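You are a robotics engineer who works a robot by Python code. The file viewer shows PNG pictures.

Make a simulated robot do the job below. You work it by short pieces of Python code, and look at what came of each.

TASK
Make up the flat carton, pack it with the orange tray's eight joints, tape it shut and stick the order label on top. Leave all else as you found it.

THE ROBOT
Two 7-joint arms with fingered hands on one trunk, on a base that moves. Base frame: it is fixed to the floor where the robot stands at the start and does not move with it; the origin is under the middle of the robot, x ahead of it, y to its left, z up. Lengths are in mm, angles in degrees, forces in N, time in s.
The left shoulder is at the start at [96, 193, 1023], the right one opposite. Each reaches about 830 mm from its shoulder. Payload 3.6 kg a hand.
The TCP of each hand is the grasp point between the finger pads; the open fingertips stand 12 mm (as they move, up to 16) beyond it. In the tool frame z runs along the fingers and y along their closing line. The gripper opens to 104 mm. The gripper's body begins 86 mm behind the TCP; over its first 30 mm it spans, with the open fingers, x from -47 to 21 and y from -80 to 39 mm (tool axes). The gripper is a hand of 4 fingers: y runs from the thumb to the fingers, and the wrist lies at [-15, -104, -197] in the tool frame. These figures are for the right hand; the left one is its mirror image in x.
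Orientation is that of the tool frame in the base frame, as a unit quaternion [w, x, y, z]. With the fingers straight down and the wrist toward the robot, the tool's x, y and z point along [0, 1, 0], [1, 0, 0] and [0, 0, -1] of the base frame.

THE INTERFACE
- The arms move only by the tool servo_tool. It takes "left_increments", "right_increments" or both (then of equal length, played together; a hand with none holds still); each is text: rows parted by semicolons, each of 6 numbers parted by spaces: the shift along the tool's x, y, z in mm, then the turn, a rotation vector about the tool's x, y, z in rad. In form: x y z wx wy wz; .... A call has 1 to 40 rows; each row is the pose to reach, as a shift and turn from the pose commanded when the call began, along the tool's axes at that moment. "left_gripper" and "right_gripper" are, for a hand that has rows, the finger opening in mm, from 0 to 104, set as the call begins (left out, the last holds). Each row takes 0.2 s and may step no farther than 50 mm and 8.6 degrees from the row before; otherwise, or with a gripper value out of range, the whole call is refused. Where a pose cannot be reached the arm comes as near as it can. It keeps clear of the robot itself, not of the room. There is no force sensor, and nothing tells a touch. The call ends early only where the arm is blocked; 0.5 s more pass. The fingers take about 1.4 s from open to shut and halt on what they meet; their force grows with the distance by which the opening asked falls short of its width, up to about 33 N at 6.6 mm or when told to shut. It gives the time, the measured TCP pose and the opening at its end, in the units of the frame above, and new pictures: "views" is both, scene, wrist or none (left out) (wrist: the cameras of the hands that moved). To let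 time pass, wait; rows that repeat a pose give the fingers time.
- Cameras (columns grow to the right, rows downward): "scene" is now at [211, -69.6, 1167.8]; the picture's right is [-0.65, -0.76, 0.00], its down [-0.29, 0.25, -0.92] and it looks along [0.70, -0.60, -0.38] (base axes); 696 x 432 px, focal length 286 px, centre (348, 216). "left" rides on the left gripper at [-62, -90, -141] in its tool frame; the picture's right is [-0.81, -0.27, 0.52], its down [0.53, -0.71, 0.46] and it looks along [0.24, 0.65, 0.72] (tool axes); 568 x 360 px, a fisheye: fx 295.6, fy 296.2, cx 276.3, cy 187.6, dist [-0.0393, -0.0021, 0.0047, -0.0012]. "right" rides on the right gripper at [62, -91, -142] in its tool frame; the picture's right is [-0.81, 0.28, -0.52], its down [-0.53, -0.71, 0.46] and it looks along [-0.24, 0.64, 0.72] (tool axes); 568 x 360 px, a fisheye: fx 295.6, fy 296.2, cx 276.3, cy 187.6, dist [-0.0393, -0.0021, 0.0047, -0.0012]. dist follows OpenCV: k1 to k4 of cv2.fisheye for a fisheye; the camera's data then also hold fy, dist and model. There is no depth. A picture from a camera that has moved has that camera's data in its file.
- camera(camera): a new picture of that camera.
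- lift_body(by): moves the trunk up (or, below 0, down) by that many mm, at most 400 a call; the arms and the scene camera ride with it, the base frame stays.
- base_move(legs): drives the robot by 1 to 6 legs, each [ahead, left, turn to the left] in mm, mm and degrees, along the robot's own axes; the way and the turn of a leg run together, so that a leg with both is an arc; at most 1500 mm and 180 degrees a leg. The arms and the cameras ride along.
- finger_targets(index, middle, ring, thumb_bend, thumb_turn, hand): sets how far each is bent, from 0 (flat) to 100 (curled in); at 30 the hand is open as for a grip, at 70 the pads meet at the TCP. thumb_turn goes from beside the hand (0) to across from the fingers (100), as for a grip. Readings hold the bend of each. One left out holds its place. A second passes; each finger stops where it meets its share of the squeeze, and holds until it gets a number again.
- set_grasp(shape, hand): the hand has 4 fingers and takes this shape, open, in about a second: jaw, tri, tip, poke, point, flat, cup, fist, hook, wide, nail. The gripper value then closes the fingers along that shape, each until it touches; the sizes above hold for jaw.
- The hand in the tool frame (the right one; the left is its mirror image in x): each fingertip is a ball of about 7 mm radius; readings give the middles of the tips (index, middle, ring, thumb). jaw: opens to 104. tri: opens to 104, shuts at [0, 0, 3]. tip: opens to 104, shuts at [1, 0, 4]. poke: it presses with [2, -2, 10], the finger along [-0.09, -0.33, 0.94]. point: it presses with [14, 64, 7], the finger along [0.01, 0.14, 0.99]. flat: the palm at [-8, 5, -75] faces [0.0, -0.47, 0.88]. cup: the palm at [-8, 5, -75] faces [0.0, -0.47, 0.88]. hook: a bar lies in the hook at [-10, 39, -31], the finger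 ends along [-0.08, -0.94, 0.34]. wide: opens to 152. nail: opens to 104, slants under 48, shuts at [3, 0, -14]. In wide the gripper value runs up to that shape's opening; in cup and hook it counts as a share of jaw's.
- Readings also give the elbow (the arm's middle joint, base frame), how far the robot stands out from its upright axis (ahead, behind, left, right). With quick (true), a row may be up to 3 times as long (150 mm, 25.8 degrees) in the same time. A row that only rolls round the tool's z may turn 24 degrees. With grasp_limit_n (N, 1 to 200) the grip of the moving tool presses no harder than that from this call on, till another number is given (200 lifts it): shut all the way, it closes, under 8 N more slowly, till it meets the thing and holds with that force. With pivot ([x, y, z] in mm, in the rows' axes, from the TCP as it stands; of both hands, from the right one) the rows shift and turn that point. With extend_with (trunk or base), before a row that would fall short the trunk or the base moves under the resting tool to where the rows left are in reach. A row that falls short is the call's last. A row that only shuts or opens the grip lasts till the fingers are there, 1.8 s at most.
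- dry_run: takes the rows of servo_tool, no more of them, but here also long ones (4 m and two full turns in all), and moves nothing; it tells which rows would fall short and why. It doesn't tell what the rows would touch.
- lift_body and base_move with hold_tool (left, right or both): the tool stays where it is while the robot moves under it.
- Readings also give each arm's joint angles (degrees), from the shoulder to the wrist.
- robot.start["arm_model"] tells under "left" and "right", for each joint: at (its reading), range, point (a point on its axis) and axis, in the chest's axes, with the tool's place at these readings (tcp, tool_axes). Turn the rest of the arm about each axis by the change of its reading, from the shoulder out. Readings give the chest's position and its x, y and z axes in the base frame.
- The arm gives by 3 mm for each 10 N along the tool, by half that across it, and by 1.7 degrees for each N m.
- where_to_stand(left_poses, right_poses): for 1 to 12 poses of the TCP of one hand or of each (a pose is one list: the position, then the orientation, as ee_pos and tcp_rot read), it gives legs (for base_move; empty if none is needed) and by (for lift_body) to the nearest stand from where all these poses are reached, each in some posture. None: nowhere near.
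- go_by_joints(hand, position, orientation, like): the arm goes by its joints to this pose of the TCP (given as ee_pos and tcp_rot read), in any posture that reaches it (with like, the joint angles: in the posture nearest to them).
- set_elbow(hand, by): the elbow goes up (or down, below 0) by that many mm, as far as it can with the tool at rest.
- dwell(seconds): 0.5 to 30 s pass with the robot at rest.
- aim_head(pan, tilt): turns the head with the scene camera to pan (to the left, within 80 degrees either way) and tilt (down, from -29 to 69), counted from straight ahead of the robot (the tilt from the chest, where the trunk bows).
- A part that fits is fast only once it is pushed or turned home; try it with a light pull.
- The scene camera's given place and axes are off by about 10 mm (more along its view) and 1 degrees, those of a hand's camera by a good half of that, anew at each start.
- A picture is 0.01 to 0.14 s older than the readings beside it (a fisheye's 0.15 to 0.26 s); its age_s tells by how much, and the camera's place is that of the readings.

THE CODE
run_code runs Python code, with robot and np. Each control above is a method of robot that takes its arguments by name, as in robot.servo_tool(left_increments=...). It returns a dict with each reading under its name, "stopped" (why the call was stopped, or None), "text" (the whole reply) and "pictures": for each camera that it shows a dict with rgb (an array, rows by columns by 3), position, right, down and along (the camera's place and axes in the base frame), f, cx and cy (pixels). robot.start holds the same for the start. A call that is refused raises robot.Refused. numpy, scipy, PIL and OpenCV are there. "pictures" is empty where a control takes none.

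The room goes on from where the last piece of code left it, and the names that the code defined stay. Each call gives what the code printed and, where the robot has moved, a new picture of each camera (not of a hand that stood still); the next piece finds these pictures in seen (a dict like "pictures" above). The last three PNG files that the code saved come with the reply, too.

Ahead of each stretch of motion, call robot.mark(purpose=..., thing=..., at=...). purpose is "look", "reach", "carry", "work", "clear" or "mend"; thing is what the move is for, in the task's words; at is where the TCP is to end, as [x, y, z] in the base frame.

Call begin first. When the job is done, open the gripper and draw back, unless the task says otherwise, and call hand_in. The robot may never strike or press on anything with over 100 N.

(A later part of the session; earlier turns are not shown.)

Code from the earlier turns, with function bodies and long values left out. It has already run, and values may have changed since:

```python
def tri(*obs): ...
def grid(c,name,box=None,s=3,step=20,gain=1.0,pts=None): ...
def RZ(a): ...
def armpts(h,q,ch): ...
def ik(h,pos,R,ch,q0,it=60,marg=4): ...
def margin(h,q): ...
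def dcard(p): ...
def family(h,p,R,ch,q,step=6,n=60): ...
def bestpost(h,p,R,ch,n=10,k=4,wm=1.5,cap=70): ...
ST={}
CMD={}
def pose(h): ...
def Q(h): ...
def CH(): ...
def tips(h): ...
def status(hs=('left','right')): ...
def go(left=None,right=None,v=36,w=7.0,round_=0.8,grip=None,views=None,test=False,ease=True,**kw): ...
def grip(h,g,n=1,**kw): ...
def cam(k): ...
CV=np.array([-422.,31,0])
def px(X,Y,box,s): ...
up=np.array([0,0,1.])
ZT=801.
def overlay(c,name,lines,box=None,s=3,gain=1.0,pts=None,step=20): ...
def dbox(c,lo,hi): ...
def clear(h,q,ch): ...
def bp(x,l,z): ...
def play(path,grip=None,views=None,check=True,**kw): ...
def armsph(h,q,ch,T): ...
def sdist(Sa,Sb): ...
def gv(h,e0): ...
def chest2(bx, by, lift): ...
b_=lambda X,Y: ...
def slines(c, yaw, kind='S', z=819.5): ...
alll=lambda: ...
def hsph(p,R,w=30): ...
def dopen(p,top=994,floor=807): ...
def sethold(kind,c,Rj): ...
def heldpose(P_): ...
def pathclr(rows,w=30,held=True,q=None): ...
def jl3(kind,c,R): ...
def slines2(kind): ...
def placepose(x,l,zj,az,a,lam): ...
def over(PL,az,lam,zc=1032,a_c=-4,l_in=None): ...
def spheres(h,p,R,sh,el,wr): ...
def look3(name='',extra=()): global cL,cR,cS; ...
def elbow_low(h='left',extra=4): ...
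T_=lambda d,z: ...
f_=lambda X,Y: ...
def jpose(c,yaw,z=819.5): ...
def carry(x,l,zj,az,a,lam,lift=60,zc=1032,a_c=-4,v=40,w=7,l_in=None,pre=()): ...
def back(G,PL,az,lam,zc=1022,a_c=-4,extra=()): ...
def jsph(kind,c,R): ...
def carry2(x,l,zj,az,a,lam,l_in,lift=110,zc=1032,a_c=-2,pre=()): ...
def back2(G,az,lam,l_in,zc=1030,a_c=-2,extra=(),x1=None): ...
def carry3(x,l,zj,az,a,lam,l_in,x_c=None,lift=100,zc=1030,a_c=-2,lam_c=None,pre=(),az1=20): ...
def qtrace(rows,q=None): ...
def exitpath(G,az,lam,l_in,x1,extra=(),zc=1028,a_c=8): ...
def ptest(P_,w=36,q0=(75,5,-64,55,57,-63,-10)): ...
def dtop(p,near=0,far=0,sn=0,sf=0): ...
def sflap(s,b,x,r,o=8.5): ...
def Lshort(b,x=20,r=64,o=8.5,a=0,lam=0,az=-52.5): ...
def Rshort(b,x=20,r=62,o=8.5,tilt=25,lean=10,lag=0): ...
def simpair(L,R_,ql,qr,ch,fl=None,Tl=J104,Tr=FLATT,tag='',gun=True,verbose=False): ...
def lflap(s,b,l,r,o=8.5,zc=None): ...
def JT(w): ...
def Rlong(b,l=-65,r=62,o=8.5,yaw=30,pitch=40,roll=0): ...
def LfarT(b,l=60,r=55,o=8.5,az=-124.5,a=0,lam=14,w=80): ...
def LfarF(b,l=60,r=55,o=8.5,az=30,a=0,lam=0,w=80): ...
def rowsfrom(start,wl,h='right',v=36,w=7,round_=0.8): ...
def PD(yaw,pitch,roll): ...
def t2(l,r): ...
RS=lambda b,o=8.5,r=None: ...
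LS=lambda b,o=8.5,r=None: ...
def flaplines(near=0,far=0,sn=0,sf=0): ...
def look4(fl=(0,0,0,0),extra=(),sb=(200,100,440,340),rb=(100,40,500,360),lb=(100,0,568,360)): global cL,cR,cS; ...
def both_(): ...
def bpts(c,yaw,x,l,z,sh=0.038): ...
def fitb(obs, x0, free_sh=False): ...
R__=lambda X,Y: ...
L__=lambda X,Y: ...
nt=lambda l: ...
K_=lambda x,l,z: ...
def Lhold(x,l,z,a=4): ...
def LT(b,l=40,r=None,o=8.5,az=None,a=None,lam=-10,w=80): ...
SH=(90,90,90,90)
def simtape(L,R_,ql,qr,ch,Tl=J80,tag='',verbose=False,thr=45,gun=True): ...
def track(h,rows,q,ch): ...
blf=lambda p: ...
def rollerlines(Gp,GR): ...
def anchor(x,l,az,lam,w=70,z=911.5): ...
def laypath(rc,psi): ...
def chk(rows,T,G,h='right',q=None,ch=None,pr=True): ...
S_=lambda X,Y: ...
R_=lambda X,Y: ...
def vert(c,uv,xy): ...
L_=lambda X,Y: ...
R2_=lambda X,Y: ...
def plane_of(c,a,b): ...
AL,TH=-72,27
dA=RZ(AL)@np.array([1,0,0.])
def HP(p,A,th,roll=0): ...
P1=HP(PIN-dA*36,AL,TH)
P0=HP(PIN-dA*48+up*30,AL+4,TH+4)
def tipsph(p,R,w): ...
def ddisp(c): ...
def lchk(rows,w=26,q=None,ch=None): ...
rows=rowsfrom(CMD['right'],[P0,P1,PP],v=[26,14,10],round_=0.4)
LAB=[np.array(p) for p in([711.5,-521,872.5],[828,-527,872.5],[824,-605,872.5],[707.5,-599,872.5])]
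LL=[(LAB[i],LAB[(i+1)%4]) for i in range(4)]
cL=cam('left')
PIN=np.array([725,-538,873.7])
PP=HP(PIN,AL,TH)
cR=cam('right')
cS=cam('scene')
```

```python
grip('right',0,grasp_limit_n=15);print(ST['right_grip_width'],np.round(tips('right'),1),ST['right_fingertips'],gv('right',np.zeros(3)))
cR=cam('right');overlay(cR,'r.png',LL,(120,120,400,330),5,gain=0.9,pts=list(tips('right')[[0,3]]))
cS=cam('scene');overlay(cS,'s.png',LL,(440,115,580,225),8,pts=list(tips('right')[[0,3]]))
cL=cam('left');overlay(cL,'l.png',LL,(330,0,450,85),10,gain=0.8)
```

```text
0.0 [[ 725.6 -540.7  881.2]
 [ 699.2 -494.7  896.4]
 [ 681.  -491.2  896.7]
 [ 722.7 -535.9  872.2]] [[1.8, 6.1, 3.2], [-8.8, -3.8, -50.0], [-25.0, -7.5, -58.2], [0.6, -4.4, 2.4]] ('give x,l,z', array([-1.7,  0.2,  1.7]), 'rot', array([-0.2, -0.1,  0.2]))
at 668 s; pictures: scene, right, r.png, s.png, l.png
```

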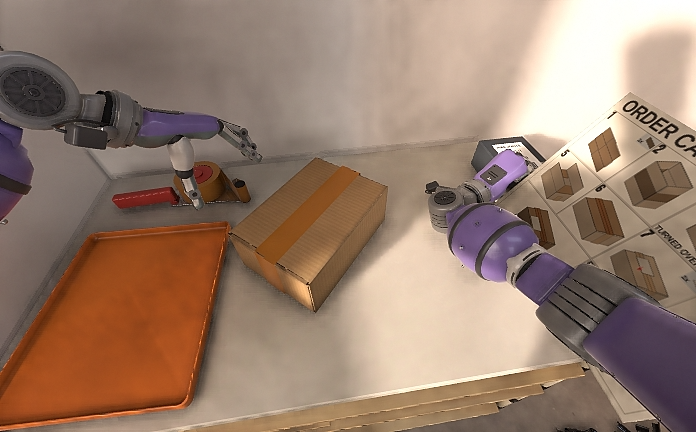

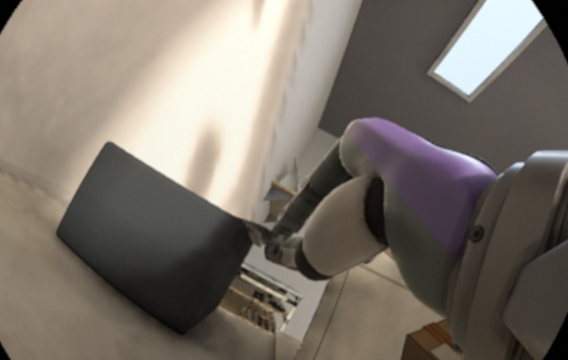

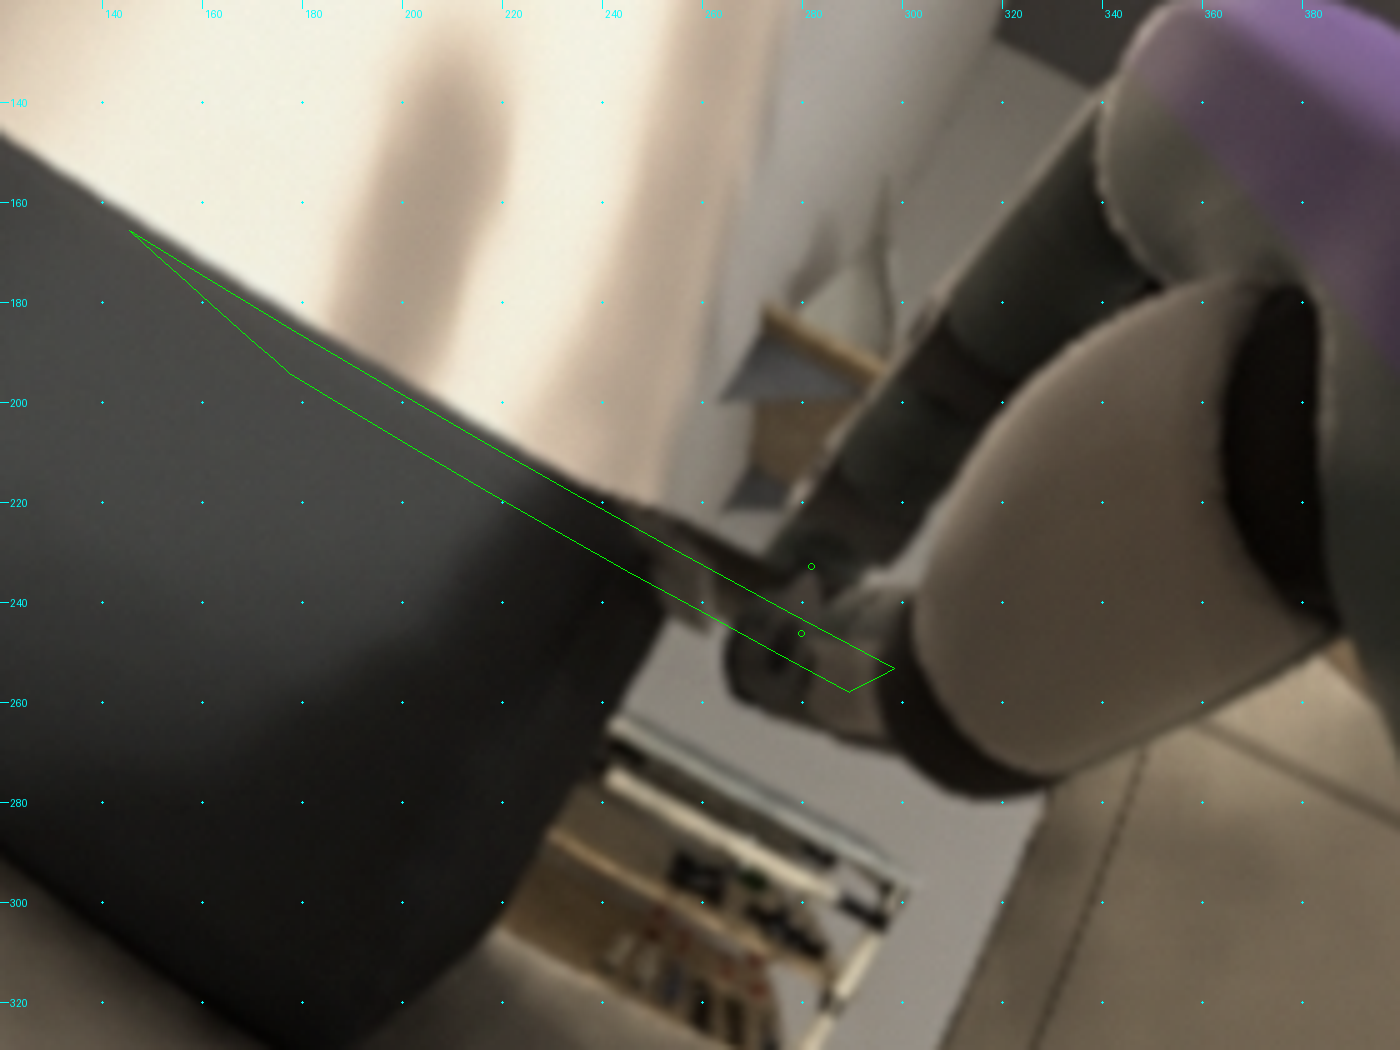

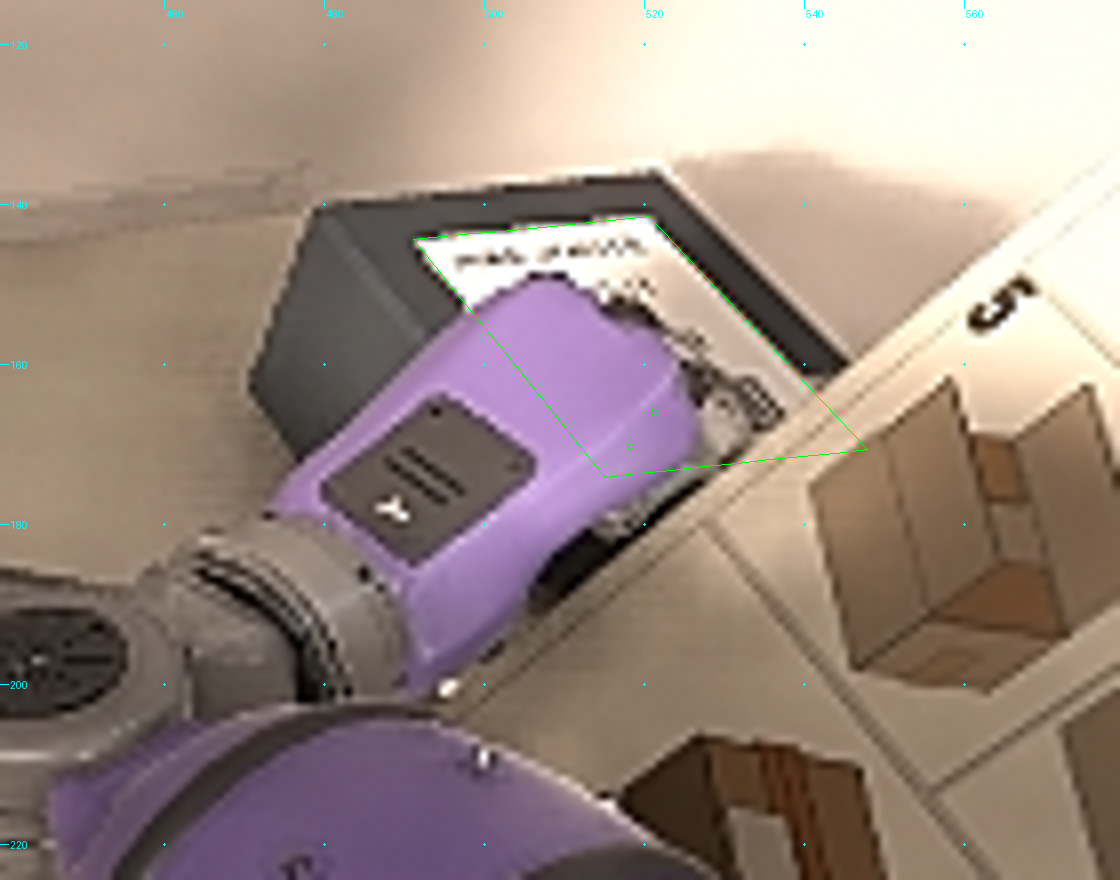

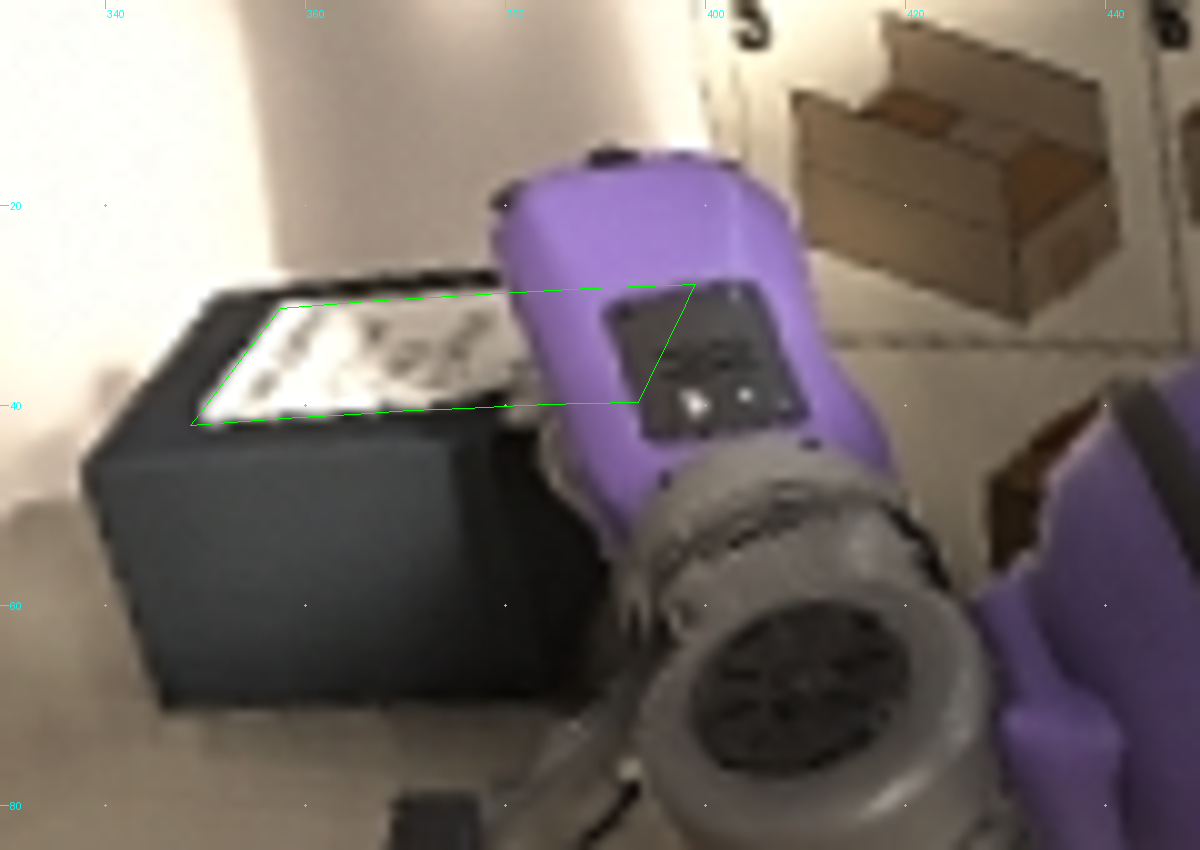

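```python
robot.mark(purpose='work',thing='peel the order label off its dispenser',at=[float(x) for x in PP[0]+np.array([2,5,30])])
go(right=[(PP[0]+np.array([2,5,30]),PP[1])],v=7);print(ST['right_grip_width'],ST['right_fingertips'],gv('right',np.zeros(3)))
cR=cam('right');overlay(cR,'r.png',LL,(80,100,400,360),4.2,gain=0.9,pts=list(tips('right')[[0,3]]))
cS=cam('scene');overlay(cS,'s.png',LL,(440,105,580,215),8,pts=list(tips('right')[[0,3]]))
cL=cam('left');overlay(cL,'l.png',LL,(330,0,450,85),10,gain=0.8)
```

```text
0.0 [[1.3, 5.6, 4.3], [-9.1, -3.0, -58.2], [-24.8, -3.9, -66.0], [0.8, -5.5, 2.2]] ('give x,l,z', array([-0.3,  0.6, -1.1]), 'rot', array([ 0.2, -0.1, -0.1]))
at 674 s; pictures: scene, right, r.png, s.png, l.png
```

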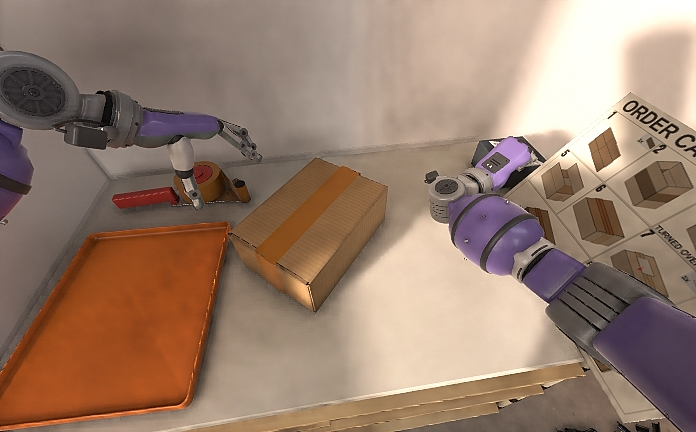

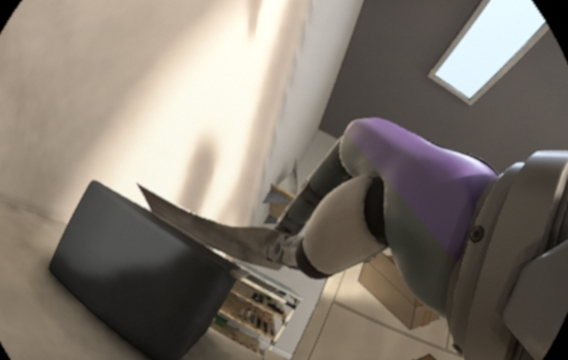

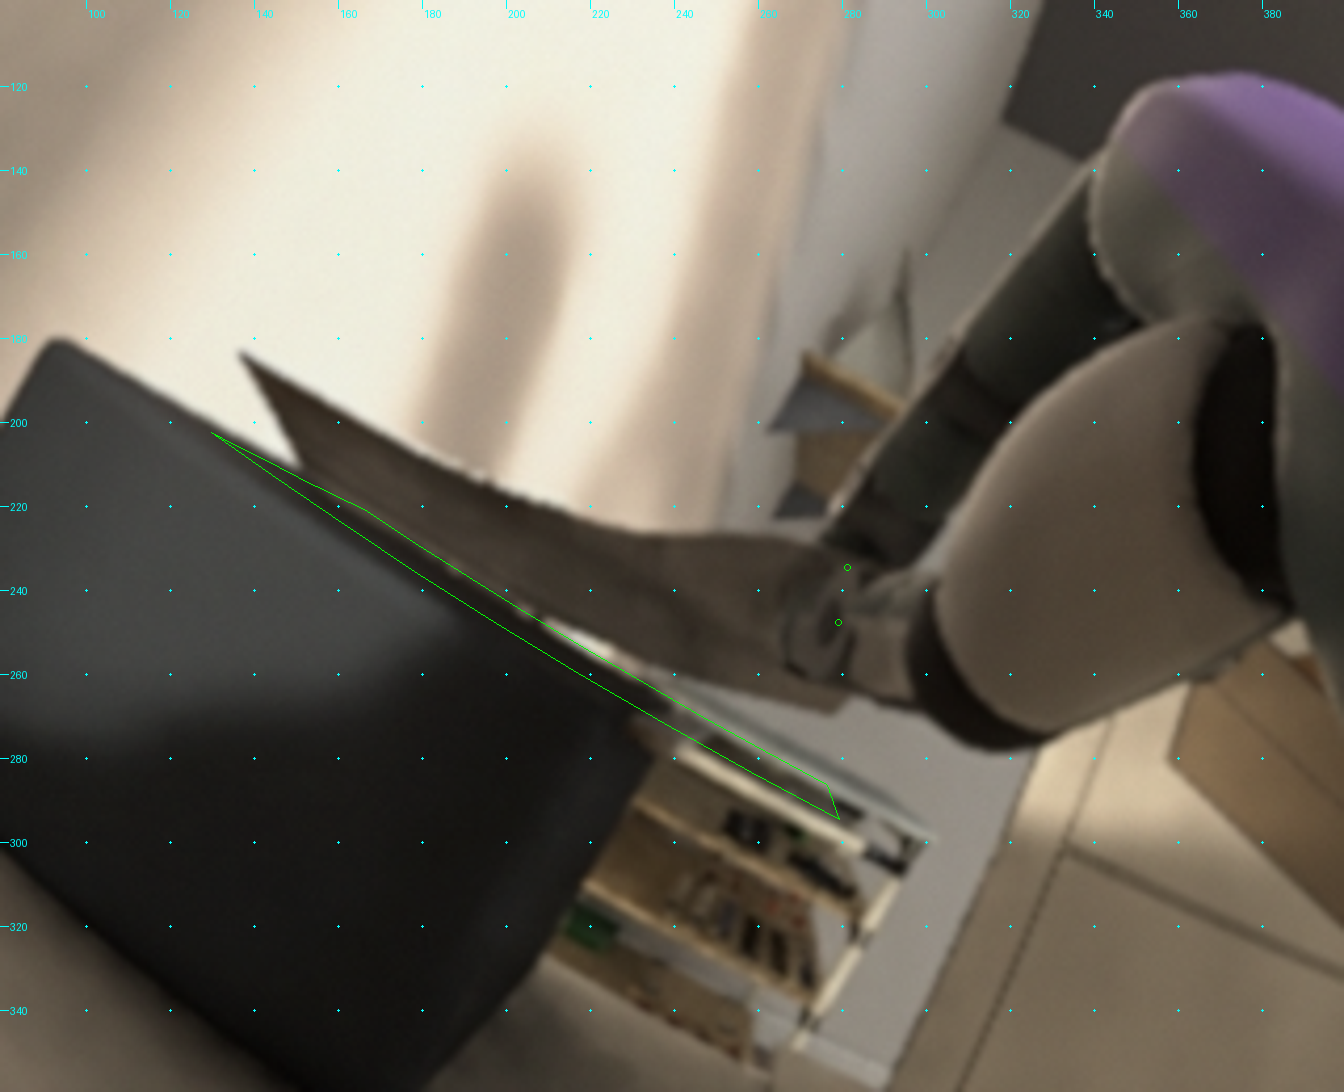

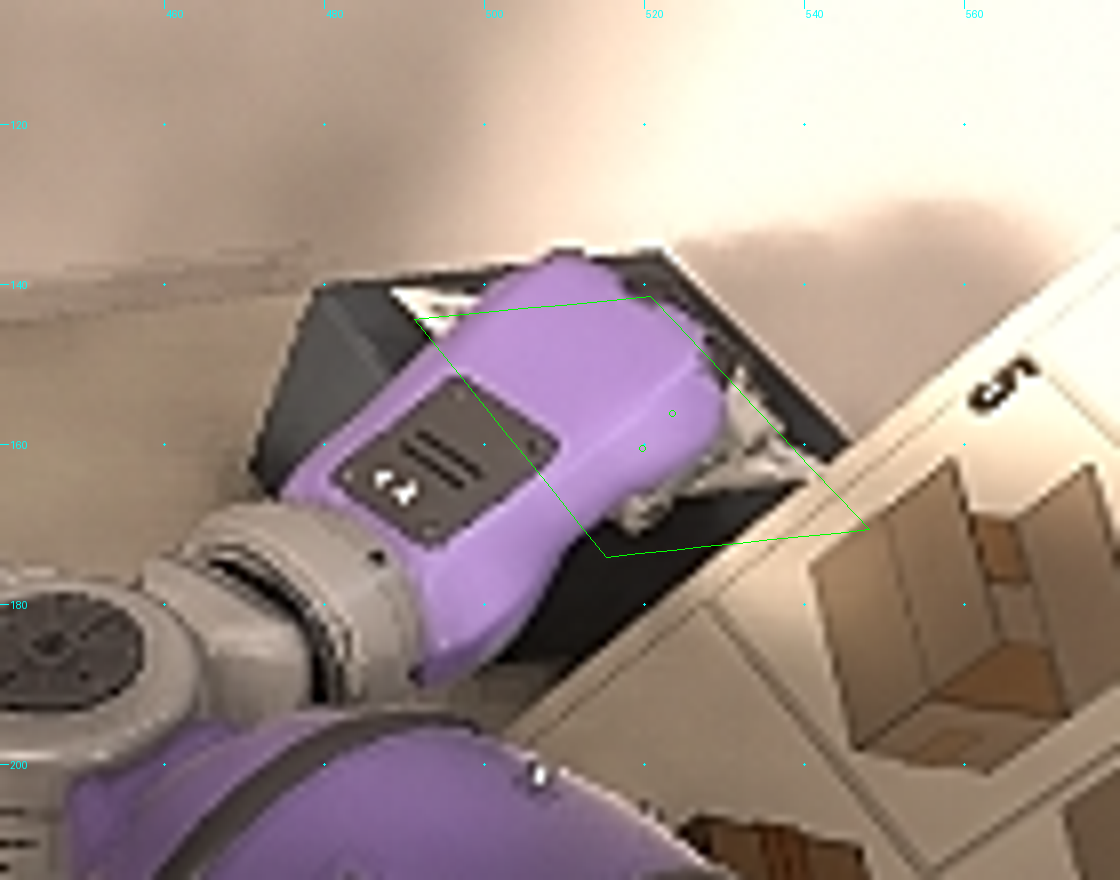

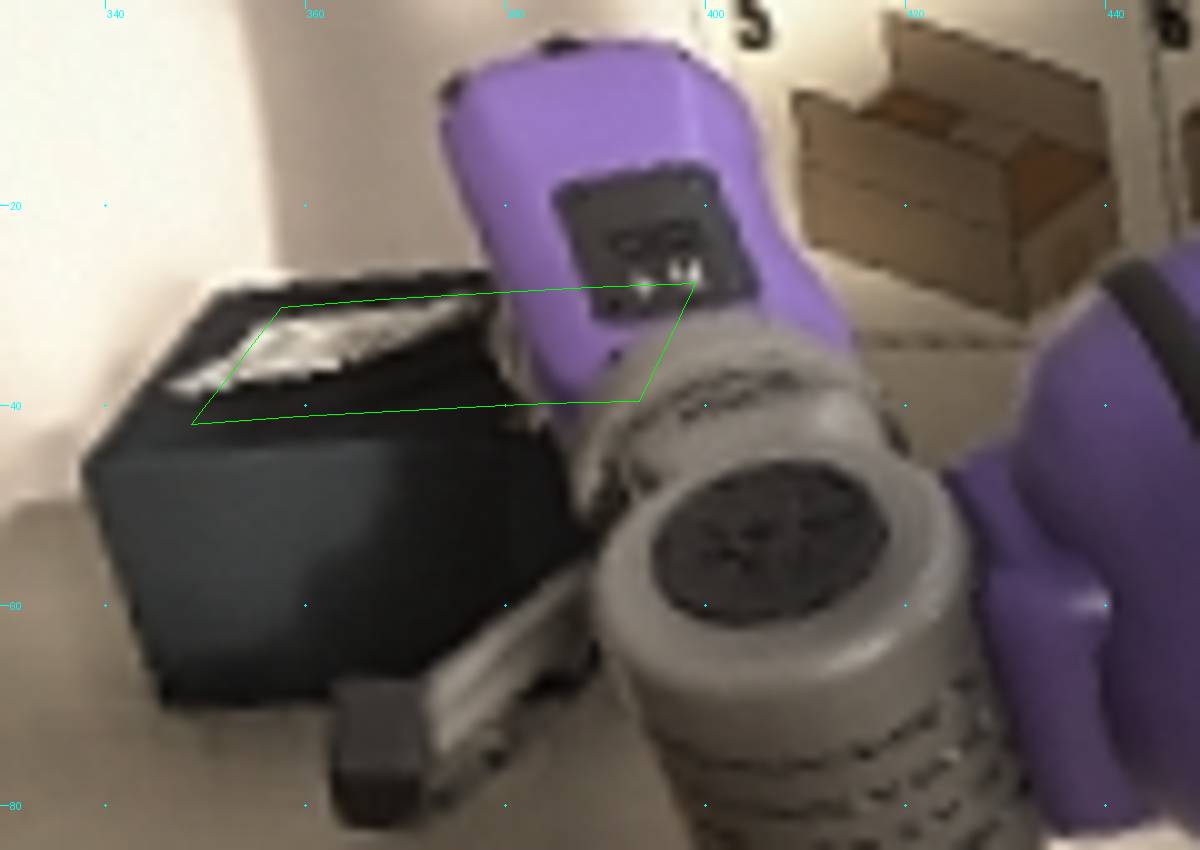

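```python
C1=HP(PIN+np.array([4,22,75]),AL+4,22);C2=HP([715,-400,985],-35,16)
rows=rowsfrom(CMD['right'],[C1,C2],v=[14,22],w=4.5,round_=0.8);q=lchk(rows,0)
PLc=HP(bp(-74,-46,960),68,15);rows2=rowsfrom(C2,[HP([690,-270,985],15,15),PLc],v=24,w=6);q=lchk(rows2,0,q)
```

```text
0 [ 726. -529.  909.] [ 65.  27. -43.  59. -56. -90. 100.] 25 0 card (25, 'fing') disp (25, 'fing') box (70, 'fore') tab (55, 'fore')
1 [ 726. -525.  918.] [ 65.  28. -43.  62. -57. -91.  99.] 24 0 card (32, 'fing') disp (33, 'fing') box (69, 'fore') tab (60, 'fore')
2 [ 726. -520.  931.] [ 64.  29. -43.  65. -58. -91.  98.] 24 0 card (39, 'fing') disp (45, 'fing') box (69, 'fore') tab (68, 'fore')
3 [ 727. -514.  944.] [ 64.  31. -44.  68. -59. -92.  96.] 23 0 card (47, 'fing') disp (57, 'fing') box (70, 'fore') tab (74, 'fore')
4 [ 726. -504.  952.] [ 63.  32. -45.  72. -59. -91.  96.] 24 0 card (56, 'fing') disp (65, 'fing') box (73, 'fore') tab (78, 'fore')
5 [ 724. -489.  958.] [ 61.  34. -46.  78. -59. -90.  95.] 25 0 card (64, 'fore') disp (72, 'fing') box (61, 'cam') tab (79, 'fore')
6 [ 722. -474.  962.] [ 59.  36. -47.  83. -60. -89.  95.] 26 0 card (56, 'fore') disp (80, 'fing') box (51, 'cam') tab (80, 'fore')
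7 [ 720. -459.  967.] [ 58.  38. -48.  87. -60. -88.  96.] 27 0 card (48, 'fore') disp (90, 'fing') box (47, 'cam') tab (81, 'fore')
8 [ 718. -444.  972.] [ 56.  40. -49.  91. -61. -86.  96.] 29 0 card (42, 'fore') disp (102, 'fing') box (49, 'cam') tab (83, 'fore')
9 [ 716. -428.  977.] [ 55.  42. -50.  95. -62. -84.  97.] 31 0 card (36, 'fore') disp (114, 'fing') box (53, 'cam') tab (85, 'fore')
10 [ 714. -413.  981.] [ 55.  43. -51.  98. -63. -82.  98.] 33 0 card (31, 'fore') disp (128, 'fing') box (57, 'cam') tab (87, 'fore')
11 [ 712. -402.  985.] [ 54.  45. -51. 100. -63. -81.  99.] 34 0 card (27, 'fore') disp (138, 'fing') box (61, 'cam') tab (89, 'fore')
12 [ 712. -398.  986.] [ 54.  45. -52. 100. -63. -80.  99.] 35 0 card (26, 'fore') disp (141, 'fing') box (62, 'cam') tab (89, 'fore')
0 [ 711. -395.  986.] [ 54.  46. -52. 101. -64. -79. 100.] 36 0 card (25, 'fore') disp (144, 'fing') box (64, 'cam') tab (90, 'fore')
1 [ 709. -384.  986.] [ 53.  47. -53. 103. -64. -77. 102.] 38 0 card (20, 'fore') disp (152, 'fing') box (70, 'cam') tab (91, 'fore')
2 [ 706. -370.  986.] [ 52.  50. -54. 105. -65. -73. 106.] 39 0 card (15, 'fore') disp (163, 'fing') box (80, 'cam') tab (90, 'fore')
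3 [ 703. -355.  986.] [ 52.  52. -55. 107. -67. -70. 109.] 37 0 card (11, 'fore') disp (175, 'fing') box (89, 'cam') tab (90, 'fore')
4 [ 700. -341.  986.] [ 52.  54. -56. 108. -69. -66. 113.] 36 0 card (8, 'fore') disp (188, 'fing') box (99, 'cam') tab (89, 'fore')
5 [ 697. -326.  986.] [ 52.  56. -57. 109. -71. -62. 118.] 35 0 card (5, 'fore') disp (200, 'fing') box (108, 'cam') tab (89, 'fore')
6 [ 694. -311.  986.] [ 52.  57. -58. 109. -74. -58. 123.] 35 0 card (4, 'fore') disp (211, 'fing') box (106, 'fing') tab (89, 'fore')
7 [ 691. -297.  986.] [ 53.  59. -59. 108. -78. -54. 129.] 36 0 card (3, 'fore') disp (220, 'fing') box (96, 'fing') tab (88, 'fore')
8 [ 689. -282.  986.] [ 54.  60. -60. 108. -83. -51. 136.] 36 0 card (3, 'fore') disp (230, 'fing') box (86, 'fing') tab (88, 'fore')
9 [ 685. -268.  985.] [ 55.  60. -62. 106. -89. -48. 143.] 29 0 card (4, 'fore') disp (233, 'palm') box (77, 'fing') tab (86, 'fore')
10 [ 682. -256.  983.] [ 57.  61. -63. 105. -96. -46. 152.] 20 0 card (5, 'fore') disp (233, 'palm') box (69, 'fing') tab (84, 'fore')
11 [ 678. -243.  980.] [  59.   61.  -66.  102. -104.  -44.  162.] 10 0 card (7, 'fore') disp (233, 'palm') box (62, 'fing') tab (81, 'fore')
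12 [ 674. -230.  977.] [  62.   60.  -68.  100. -112.  -44.  171.] 1 0 card (10, 'fore') disp (228, 'wrist') box (57, 'fing') tab (78, 'fore')
13 [ 670. -218.  974.] [ 113.   52. -138.   97.  -90.  -73.  171.] 1 2 card (83, 'fore') disp (223, 'wrist') box (52, 'fing') tab (76, 'fore')
14 [ 666. -205.  972.] [ 117.   47. -146.   97.  -88.  -78.  171.] 1 13 card (95, 'fore') disp (229, 'wrist') box (48, 'fing') tab (75, 'fore')
15 [ 663. -192.  969.] [ 117.   46. -146.   97.  -91.  -77.  171.] 1 25 card (100, 'fore') disp (232, 'fore') box (44, 'fing') tab (73, 'fore')
16 [ 659. -180.  966.] [ 116.   44. -146.   97.  -93.  -77.  171.] 1 36 card (106, 'fore') disp (234, 'fore') box (39, 'fing') tab (72, 'fore')
17 [ 655. -167.  964.] [ 116.   43. -146.   96.  -95.  -77.  171.] 1 48 card (112, 'fore') disp (236, 'fore') box (35, 'fing') tab (69, 'fore')
18 [ 652. -158.  962.] [ 116.   42. -146.   96.  -97.  -77.  171.] 1 56 card (116, 'fore') disp (237, 'fore') box (31, 'fing') tab (68, 'fore')
19 [ 651. -155.  961.] [ 116.   41. -146.   95.  -97.  -77.  171.] 1 59 card (117, 'fore') disp (238, 'fore') box (30, 'fing') tab (67, 'fore')
at 674 s; pictures: none, as the robot has not moved
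```

```python
def ltrack(rows,q,ch):
    W={}
    for i,P_ in enumerate(rows):
        q,e=ik('right',*P_,ch,q,it=25,marg=1);A=armpts('right',q,ch);S=spheres('right',*A)+tipsph(*P_,0)[::2]
        for k,v in(('m',margin('right',q) if e<1 else -e),('card',min(dcard(c)-r for c,r,n in S)),('box',min(dtop(c,*SH)-r for c,r,n in S if n!='fing')),('tab',min(np.hypot(max(372-c[0],0),c[2]-ZT)-r for c,r,n in S)),('q6',abs(q[5]))):
            if v<W.get(k,(999,))[0]: W[k]=(round(v),i)
    return q,W
for lift in(168,230):
  ch=CH() if lift==168 else chest2(105.5,-65.5,lift)
  for th in(15,25):
    PL=HP(bp(-74,-46,925),68,th)
    for q in bestpost('right',*PL,ch,n=8,k=3): print(lift,th,np.round(q),np.round(armpts('right',q,ch)[3]),round(margin('right',q)),{k:v for k,v in clear('right',q,ch).items() if v[0]<60})
for thm in(35,45,55):
  for Am in(-10,20):
    C1=HP(PIN+np.array([4,22,80]),AL+4,28);C2=HP([700,-330,1010],Am,thm);C3=HP(bp(-74,-46,985),68,22);PL=HP(bp(-74,-46,925),68,18)
    rows=rowsfrom(CMD['right'],[C1,C2,C3,PL],v=[14,24,24,12],w=6);q,W=ltrack(rows,Q('right'),CH());print(thm,Am,len(rows),np.round(q),np.round(armpts('right',q,CH())[3]),W)
```

```text
168 15 [  95.   42. -118.   70.   54.   74.   25.] [ 399. -448. 1082.] 29 {'table': (27, 'fore')}
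168 15 [ 46.  21. -10.  70. -42.  69.  77.] [ 297. -362.  919.] 44 {'table': (25, 'fore')}
168 15 [  46.   20.  -10.   70.  137.  -69. -102.] [ 297. -360.  918.] 27 {'table': (24, 'fore')}
168 25 [ 45.  23. -10.  78. -53.  64.  88.] [ 293. -376.  922.] 46 {'table': (52, 'fore')}
168 25 [  94.   49. -107.   78.   41.   58.   31.] [ 378. -474. 1091.] 40 {}
168 25 [ 45.  23.  -9.  78. 126. -64. -91.] [ 292. -374.  921.] 38 {'table': (51, 'fore')}
230 15 [  72.   28. -104.   38. -136.  -84. -144.] [ 376. -378. 1077.] 28 {'table': (27, 'fore')}
230 15 [  49.   13.   -7.   38.  132.  -85. -116.] [ 329. -324. 1008.] 30 {'table': (27, 'fore')}
230 15 [  53.   -0.   38.   38.   88.  -99. -110.] [ 344. -272. 1011.] 16 {'table': (27, 'fore')}
230 25 [  79.   36. -109.   54. -138.  -70. -146.] [ 377. -417. 1114.] 26 {}
230 25 [ 53.  31. -47.  54. -15.  64.  59.] [ 321. -401. 1037.] 51 {}
230 25 [ 44.  15.  -6.  54. -58.  76.  76.] [ 305. -336.  996.] 38 {}
35 -10 34 [ 45.  19.  -6.  73. -50.  69.  83.] [ 295. -354.  915.] {'m': (21, 14), 'card': (-2, 18), 'box': (41, 33), 'tab': (31, 33), 'q6': (9, 20)}
35 20 34 [ 45.  19.  -6.  73. -50.  69.  83.] [ 295. -355.  915.] {'m': (24, 3), 'card': (-2, 13), 'box': (41, 33), 'tab': (31, 33), 'q6': (9, 19)}
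45 -10 35 [ 48.  30. -24.  73. -30.  61.  72.] [ 300. -402.  939.] {'m': (19, 15), 'card': (-2, 19), 'box': (41, 34), 'tab': (39, 34), 'q6': (3, 22)}
45 20 35 [ 52.  35. -34.  73. -19.  59.  66.] [ 307. -421.  956.] {'m': (24, 3), 'card': (-1, 23), 'box': (41, 34), 'tab': (39, 34), 'q6': (0, 21)}
55 -10 36 [ 56.  39. -45.  73.  -6.  57.  58.] [ 317. -439.  976.] {'m': (20, 17), 'card': (-2, 22), 'box': (41, 35), 'tab': (39, 35), 'q6': (0, 23)}
55 20 36 [ 76.  47. -81.  73.  26.  60.  39.] [ 354. -463. 1035.] {'m': (24, 3), 'card': (2, 14), 'box': (41, 35), 'tab': (39, 35), 'q6': (0, 22)}
at 674 s; pictures: none, as the robot has not moved
```

```python
C1=HP(PIN+np.array([6,30,108]),AL+4,20)
rows=rowsfrom(CMD['right'],[C1],v=16);q1,W=ltrack(rows,Q('right'),CH());print(np.round(q1),W)
robot.mark(purpose='carry',thing='order label',at=[float(x) for x in bp(-74,-46,925)])
play({'right':rows});print(ST['right_grip_width'],ST['right_fingertips'],np.round(Q('right')))
cR=cam('right');grid(cR,'r.png',(80,100,400,360),4.2,gain=1.1,pts=list(tips('right')[[0,3]]))
cS=cam('scene');grid(cS,'s.png',(440,65,580,195),8,pts=list(tips('right')[[0,3]]))
cL=cam('left');grid(cL,'l.png',(300,0,450,85),8,gain=0.8)
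```

```text
[ 65.  32. -44.  73. -60. -93.  92.] {'m': (22, 7), 'card': (25, 0), 'box': (67, 3), 'tab': (55, 0), 'q6': (90, 0)}
0.0 [[1.3, 5.6, 4.3], [-9.1, -3.0, -58.2], [-24.8, -3.9, -66.0], [0.8, -5.5, 2.2]] [ 66.  33. -45.  74. -59. -93.  91.]
at 678 s; pictures: scene, right, r.png, s.png, l.png
```

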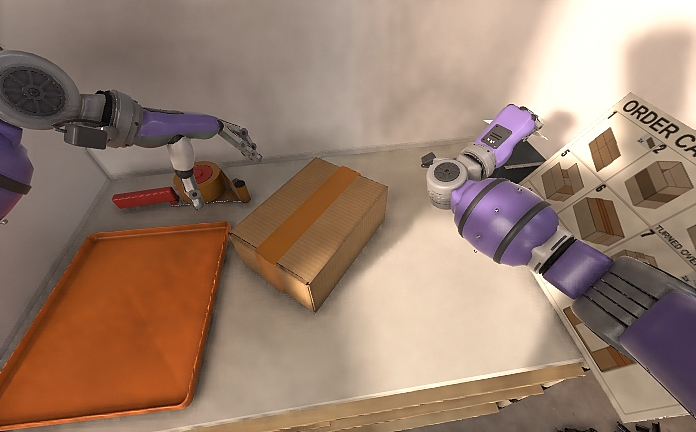

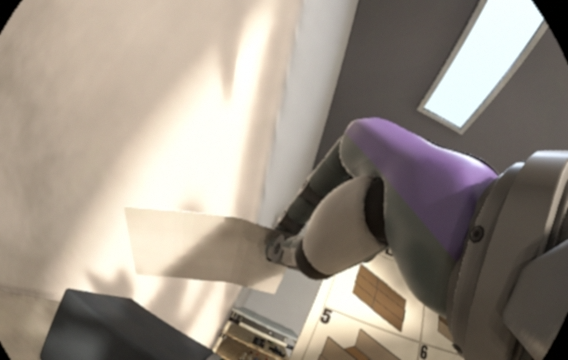

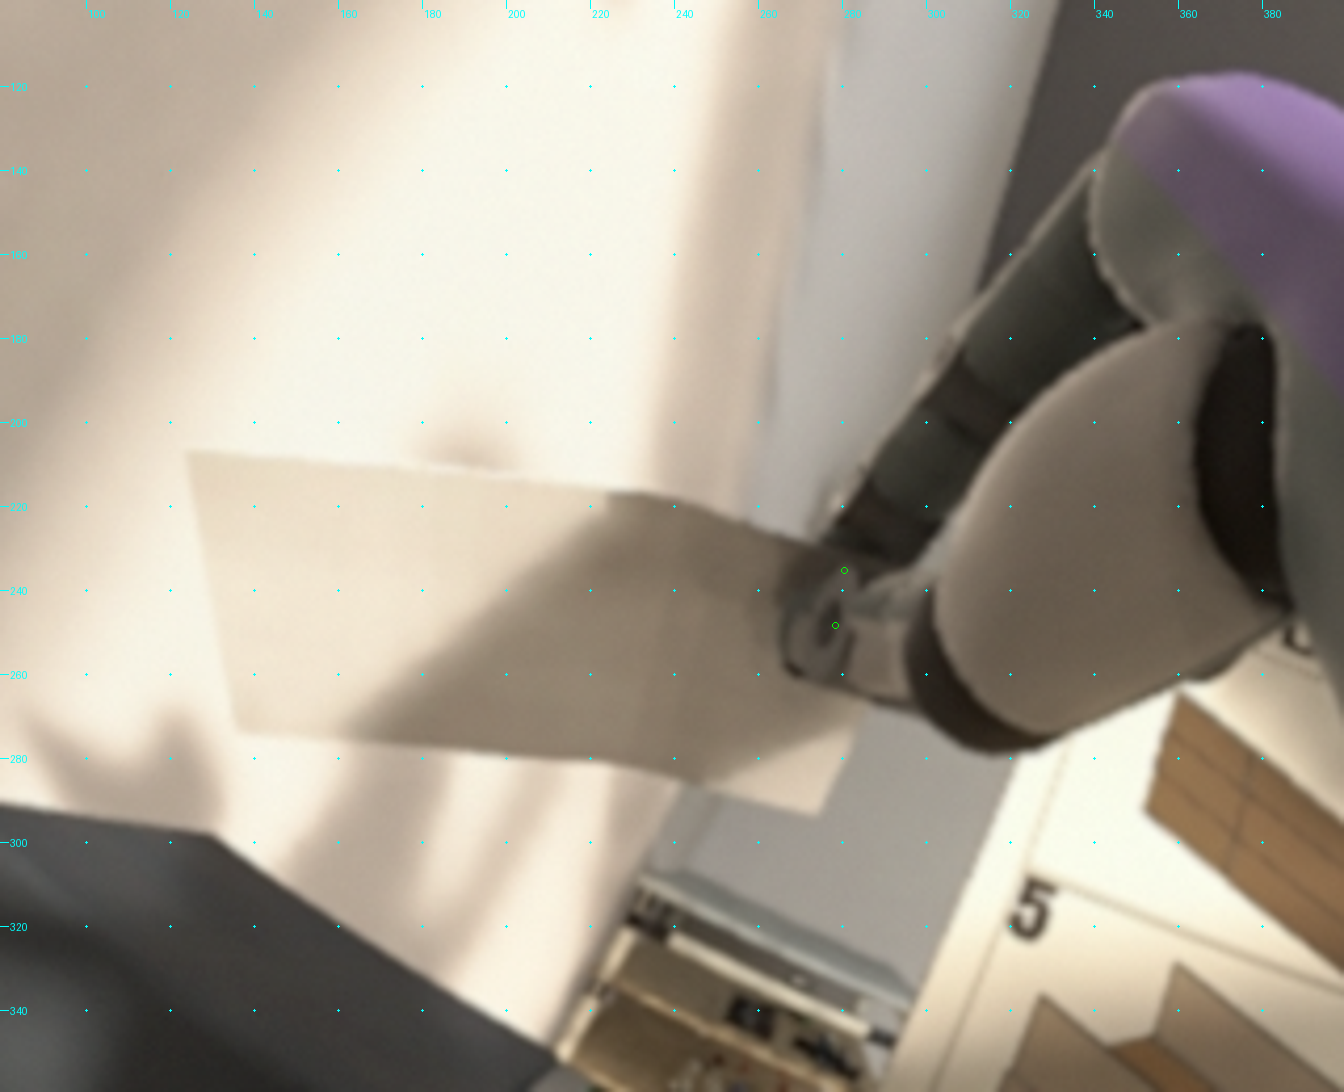

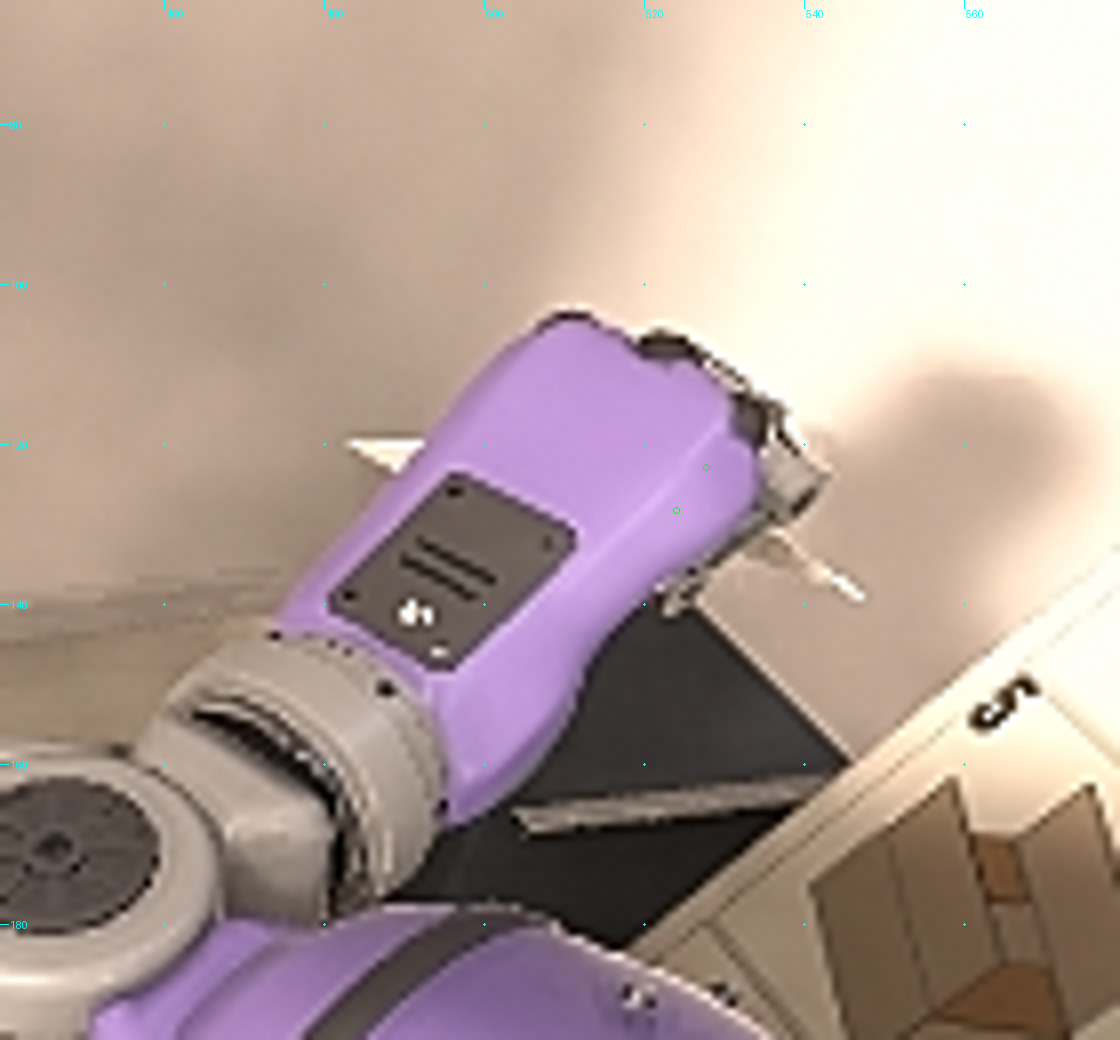

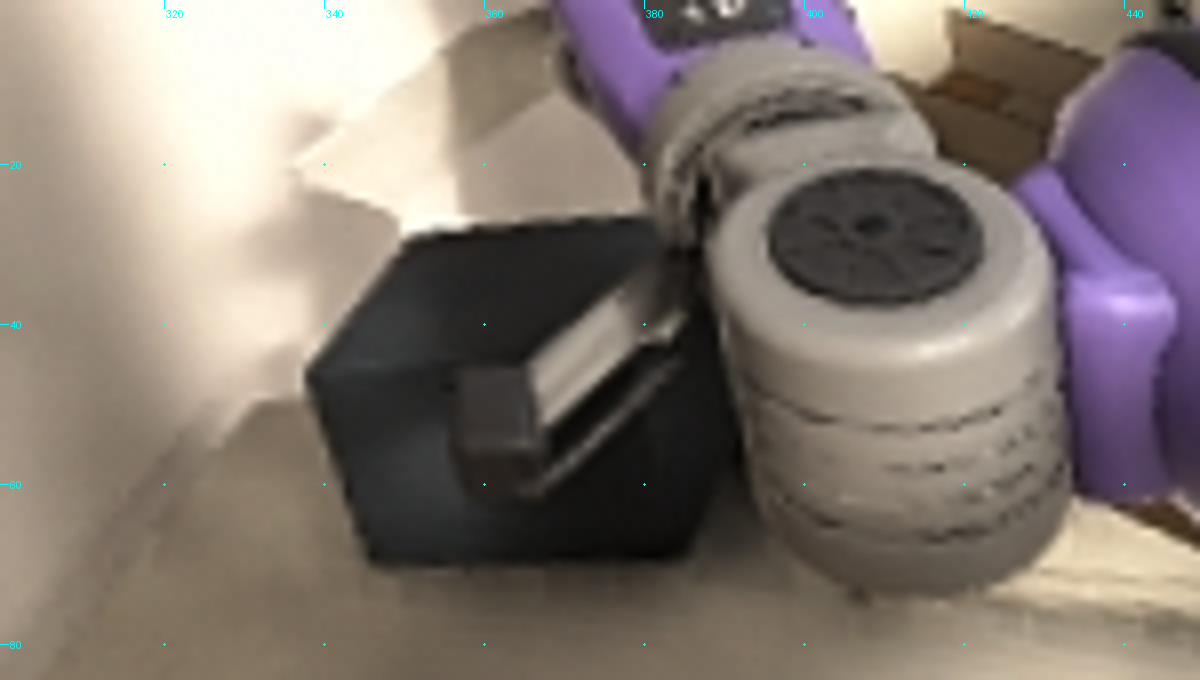

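```python
br=(80,100,400,360);bs=(440,65,580,195);bq=(300,0,450,85)
pBL,e1=tri((cR,*px(187,452,br,4.2)),(cS,*px(345,440,bs,8)),(cL,*px(293,168,bq,8)));pFR,e2=tri((cR,*px(818,816,br,4.2)),(cS,*px(866,601,bs,8)));pBR,e3=tri((cR,*px(236,728,br,4.2)),(cL,*px(412,228,bq,8)))
pin=tips('right')[[0,3]].mean(0);print(pin,'BL',np.round(pBL),e1,'FR',np.round(pFR),e2,'BR',np.round(pBR),e3)
print([round(np.linalg.norm(a-b)) for a,b in((pin,pBL),(pin,pFR),(pin,pBR),(pBL,pBR),(pFR,pBR))])
Pn=pose('right');LT_=np.array([Pn[1].T@(p-pin) for p in(pBL,pBR,pFR)]);print(np.round(LT_))
d=pBL-pin;print('droop long',np.degrees(np.arcsin(d[2]/np.linalg.norm(d))),'az',np.degrees(np.arctan2(d[1],d[0])));d=pFR-pin;print('droop short',np.degrees(np.arcsin(d[2]/np.linalg.norm(d))),np.degrees(np.arctan2(d[1],d[0])))
```

```text
[ 732.2 -507.2  982.8] BL [ 819. -472.  951.] [2.2, 1.1, 2.6] FR [ 718. -561.  953.] [0.4, 0.4] BR [ 804. -504.  918.] [2.6, 2.6]
[99, 64, 97, 49, 109]
[[ 94. -29.  11.]
 [ 68. -53.  44.]
 [-34. -13.  53.]]
droop long -18.537596378783363 az 21.99970218502701
droop short -28.34514881839219 -104.86689157832
at 678 s; pictures: none, as the robot has not moved
```

```python
LBT=np.array([[98,-30,11],[70,-46,62],[-34,-13,53.]])
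AP=HP(bp(-66,-34,1015),64,14,12)
qA,e=ik('right',*AP,CH(),np.array([50,25,-15,80,-45,55,90.]));print(np.round(qA),e)
for q in sorted(family('right',*AP,CH(),qA,step=12,n=3),key=lambda q:q[1]): print('  ',np.round(q),np.round(armpts('right',q,CH())[3]),clear('right',q,CH())['card'])
Sl=armsph('left',Q('left'),CH(),JT(100))
for t in np.linspace(0,1,11):
    q=Q('right')*(1-t)+qA*t;A=armpts('right',q,CH());S=spheres('right',*A)+tipsph(A[0],A[1],0)[::2];Lp=A[0]+LBT@A[1].T
    print(np.round(A[0]),'pitch',round(np.degrees(np.arcsin(-A[1][2,2]))),'roll',round(np.degrees(np.arcsin(A[1][2,0]))),'card',round(min(dcard(c)-r for c,r,n in S)),'box',round(min(dtop(c,*SH)-r for c,r,n in S)),'left',sdist(S,Sl)[0],'label box',round(min(dtop(c,*SH) for c in Lp)),'wall',round(972-Lp[:,0].max()),'disp',round(min(ddisp(c) for c in Lp)))
```

```text
[ 40.  26. -12.  97. -43.  41.  98.] 0.08944917364113318
   [ 39.  11.   3.  97. -65.  54. 111.] [ 265. -318.  893.] (105, 'fore')
   [ 39.  17.  -2.  97. -58.  49. 107.] [ 264. -344.  900.] (85, 'fore')
   [ 39.  22.  -7.  97. -51.  45. 103.] [ 264. -368.  908.] (68, 'fore')
   [ 40.  26. -12.  97. -43.  41.  98.] [ 266. -389.  918.] (55, 'fore')
   [ 41.  30. -16.  97. -35.  38.  93.] [ 268. -407.  928.] (45, 'fore')
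   [ 42.  34. -21.  97. -27.  36.  87.] [ 272. -422.  939.] (37, 'fore')
   [ 44.  37. -25.  97. -19.  34.  80.] [ 276. -435.  950.] (31, 'fore')
[ 729. -505.  985.] pitch 20 roll 0 card 71 box 72 left 275 label box 282 wall 152 disp 48
[ 765. -476.  968.] pitch 25 roll -1 card 76 box 58 left 273 label box 248 wall 128 disp 47
[ 793. -439.  953.] pitch 28 roll 0 card 73 box 36 left 259 label box 211 wall 107 disp 46
[ 812. -396.  943.] pitch 31 roll 3 card 70 box 24 left 240 label box 170 wall 99 disp 70
[ 820. -348.  940.] pitch 32 roll 6 card 67 box 28 left 226 label box 121 wall 104 disp 121
[ 817. -301.  943.] pitch 32 roll 9 card 65 box 39 left 220 label box 69 wall 119 disp 178
[ 802. -255.  952.] pitch 29 roll 12 card 63 box 54 left 222 label box 36 wall 127 disp 235
[ 777. -215.  966.] pitch 26 roll 15 card 60 box 50 left 226 label box 9 wall 148 disp 288
[ 742. -182.  982.] pitch 22 roll 15 card 58 box 54 left 182 label box 30 wall 180 disp 335
[ 698. -157. 1000.] pitch 18 roll 14 card 56 box 69 left 150 label box 49 wall 224 disp 373
[ 648. -141. 1016.] pitch 14 roll 12 card 55 box 83 left 142 label box 64 wall 276 disp 407
at 678 s; pictures: none, as the robot has not moved
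```

```python
def swing(AP,seed,pr=False):
    qA,e=ik('right',*AP,CH(),np.array(seed,float));out=[]
    for qT in sorted(family('right',*AP,CH(),qA,step=14,n=2),key=lambda q:q[1]):
        W={}
        for t in np.linspace(0,1,15):
            q=Q('right')*(1-t)+qT*t;A=armpts('right',q,CH());S=spheres('right',*A)+tipsph(A[0],A[1],0)[::2];Lp=A[0]+LBT@A[1].T
            for k,v in(('card',min(dcard(c)-r for c,r,n in S)),('box',min(dtop(c,*SH)-r for c,r,n in S)),('lab',min(dtop(c,*SH) for c in Lp)),('ldisp',min(ddisp(c) for c in Lp)),('z',A[0][2]),('left',sdist(S,Sl)[0])): W[k]=round(min(W.get(k,1e4),v))
        print('  ',np.round(qT),np.round(armpts('right',qT,CH())[3]),W)
    return qA
for z in(1035,1060):
    print(z);AP=HP(bp(-72,-36,z),64,14,12);qA=swing(AP,[40,22,-7,97,-51,45,103])
```

```text
1035
   [ 39.  11.   4. 100. -68.  54. 116.] [ 268. -321.  895.] {'card': 71, 'box': 39, 'lab': 78, 'ldisp': 48, 'z': 978, 'left': 149}
   [ 39.  18.  -1. 100. -60.  48. 112.] [ 266. -352.  902.] {'card': 71, 'box': 35, 'lab': 57, 'ldisp': 48, 'z': 970, 'left': 150}
   [ 39.  24.  -7. 100. -51.  42. 107.] [ 265. -379.  913.] {'card': 61, 'box': 32, 'lab': 40, 'ldisp': 45, 'z': 961, 'left': 151}
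   [ 40.  29. -12. 100. -42.  38. 101.] [ 267. -403.  925.] {'card': 47, 'box': 31, 'lab': 30, 'ldisp': 41, 'z': 950, 'left': 151}
   [ 42.  34. -17. 100. -33.  35.  94.] [ 270. -422.  939.] {'card': 36, 'box': 32, 'lab': 15, 'ldisp': 37, 'z': 940, 'left': 151}
1060
   [ 41.  14.   3. 103. -69.  51. 120.] [ 275. -332.  900.] {'card': 71, 'box': 45, 'lab': 101, 'ldisp': 48, 'z': 983, 'left': 155}
   [ 41.  20.  -2. 103. -61.  45. 116.] [ 272. -363.  909.] {'card': 71, 'box': 43, 'lab': 83, 'ldisp': 48, 'z': 978, 'left': 155}
   [ 41.  26.  -8. 103. -52.  39. 111.] [ 272. -390.  921.] {'card': 55, 'box': 41, 'lab': 66, 'ldisp': 48, 'z': 972, 'left': 155}
   [ 42.  31. -13. 103. -43.  35. 105.] [ 274. -413.  934.] {'card': 42, 'box': 40, 'lab': 52, 'ldisp': 44, 'z': 964, 'left': 155}
   [ 44.  36. -18. 103. -34.  32.  98.] [ 276. -431.  947.] {'card': 33, 'box': 39, 'lab': 42, 'ldisp': 40, 'z': 956, 'left': 155}
at 678 s; pictures: none, as the robot has not moved
```

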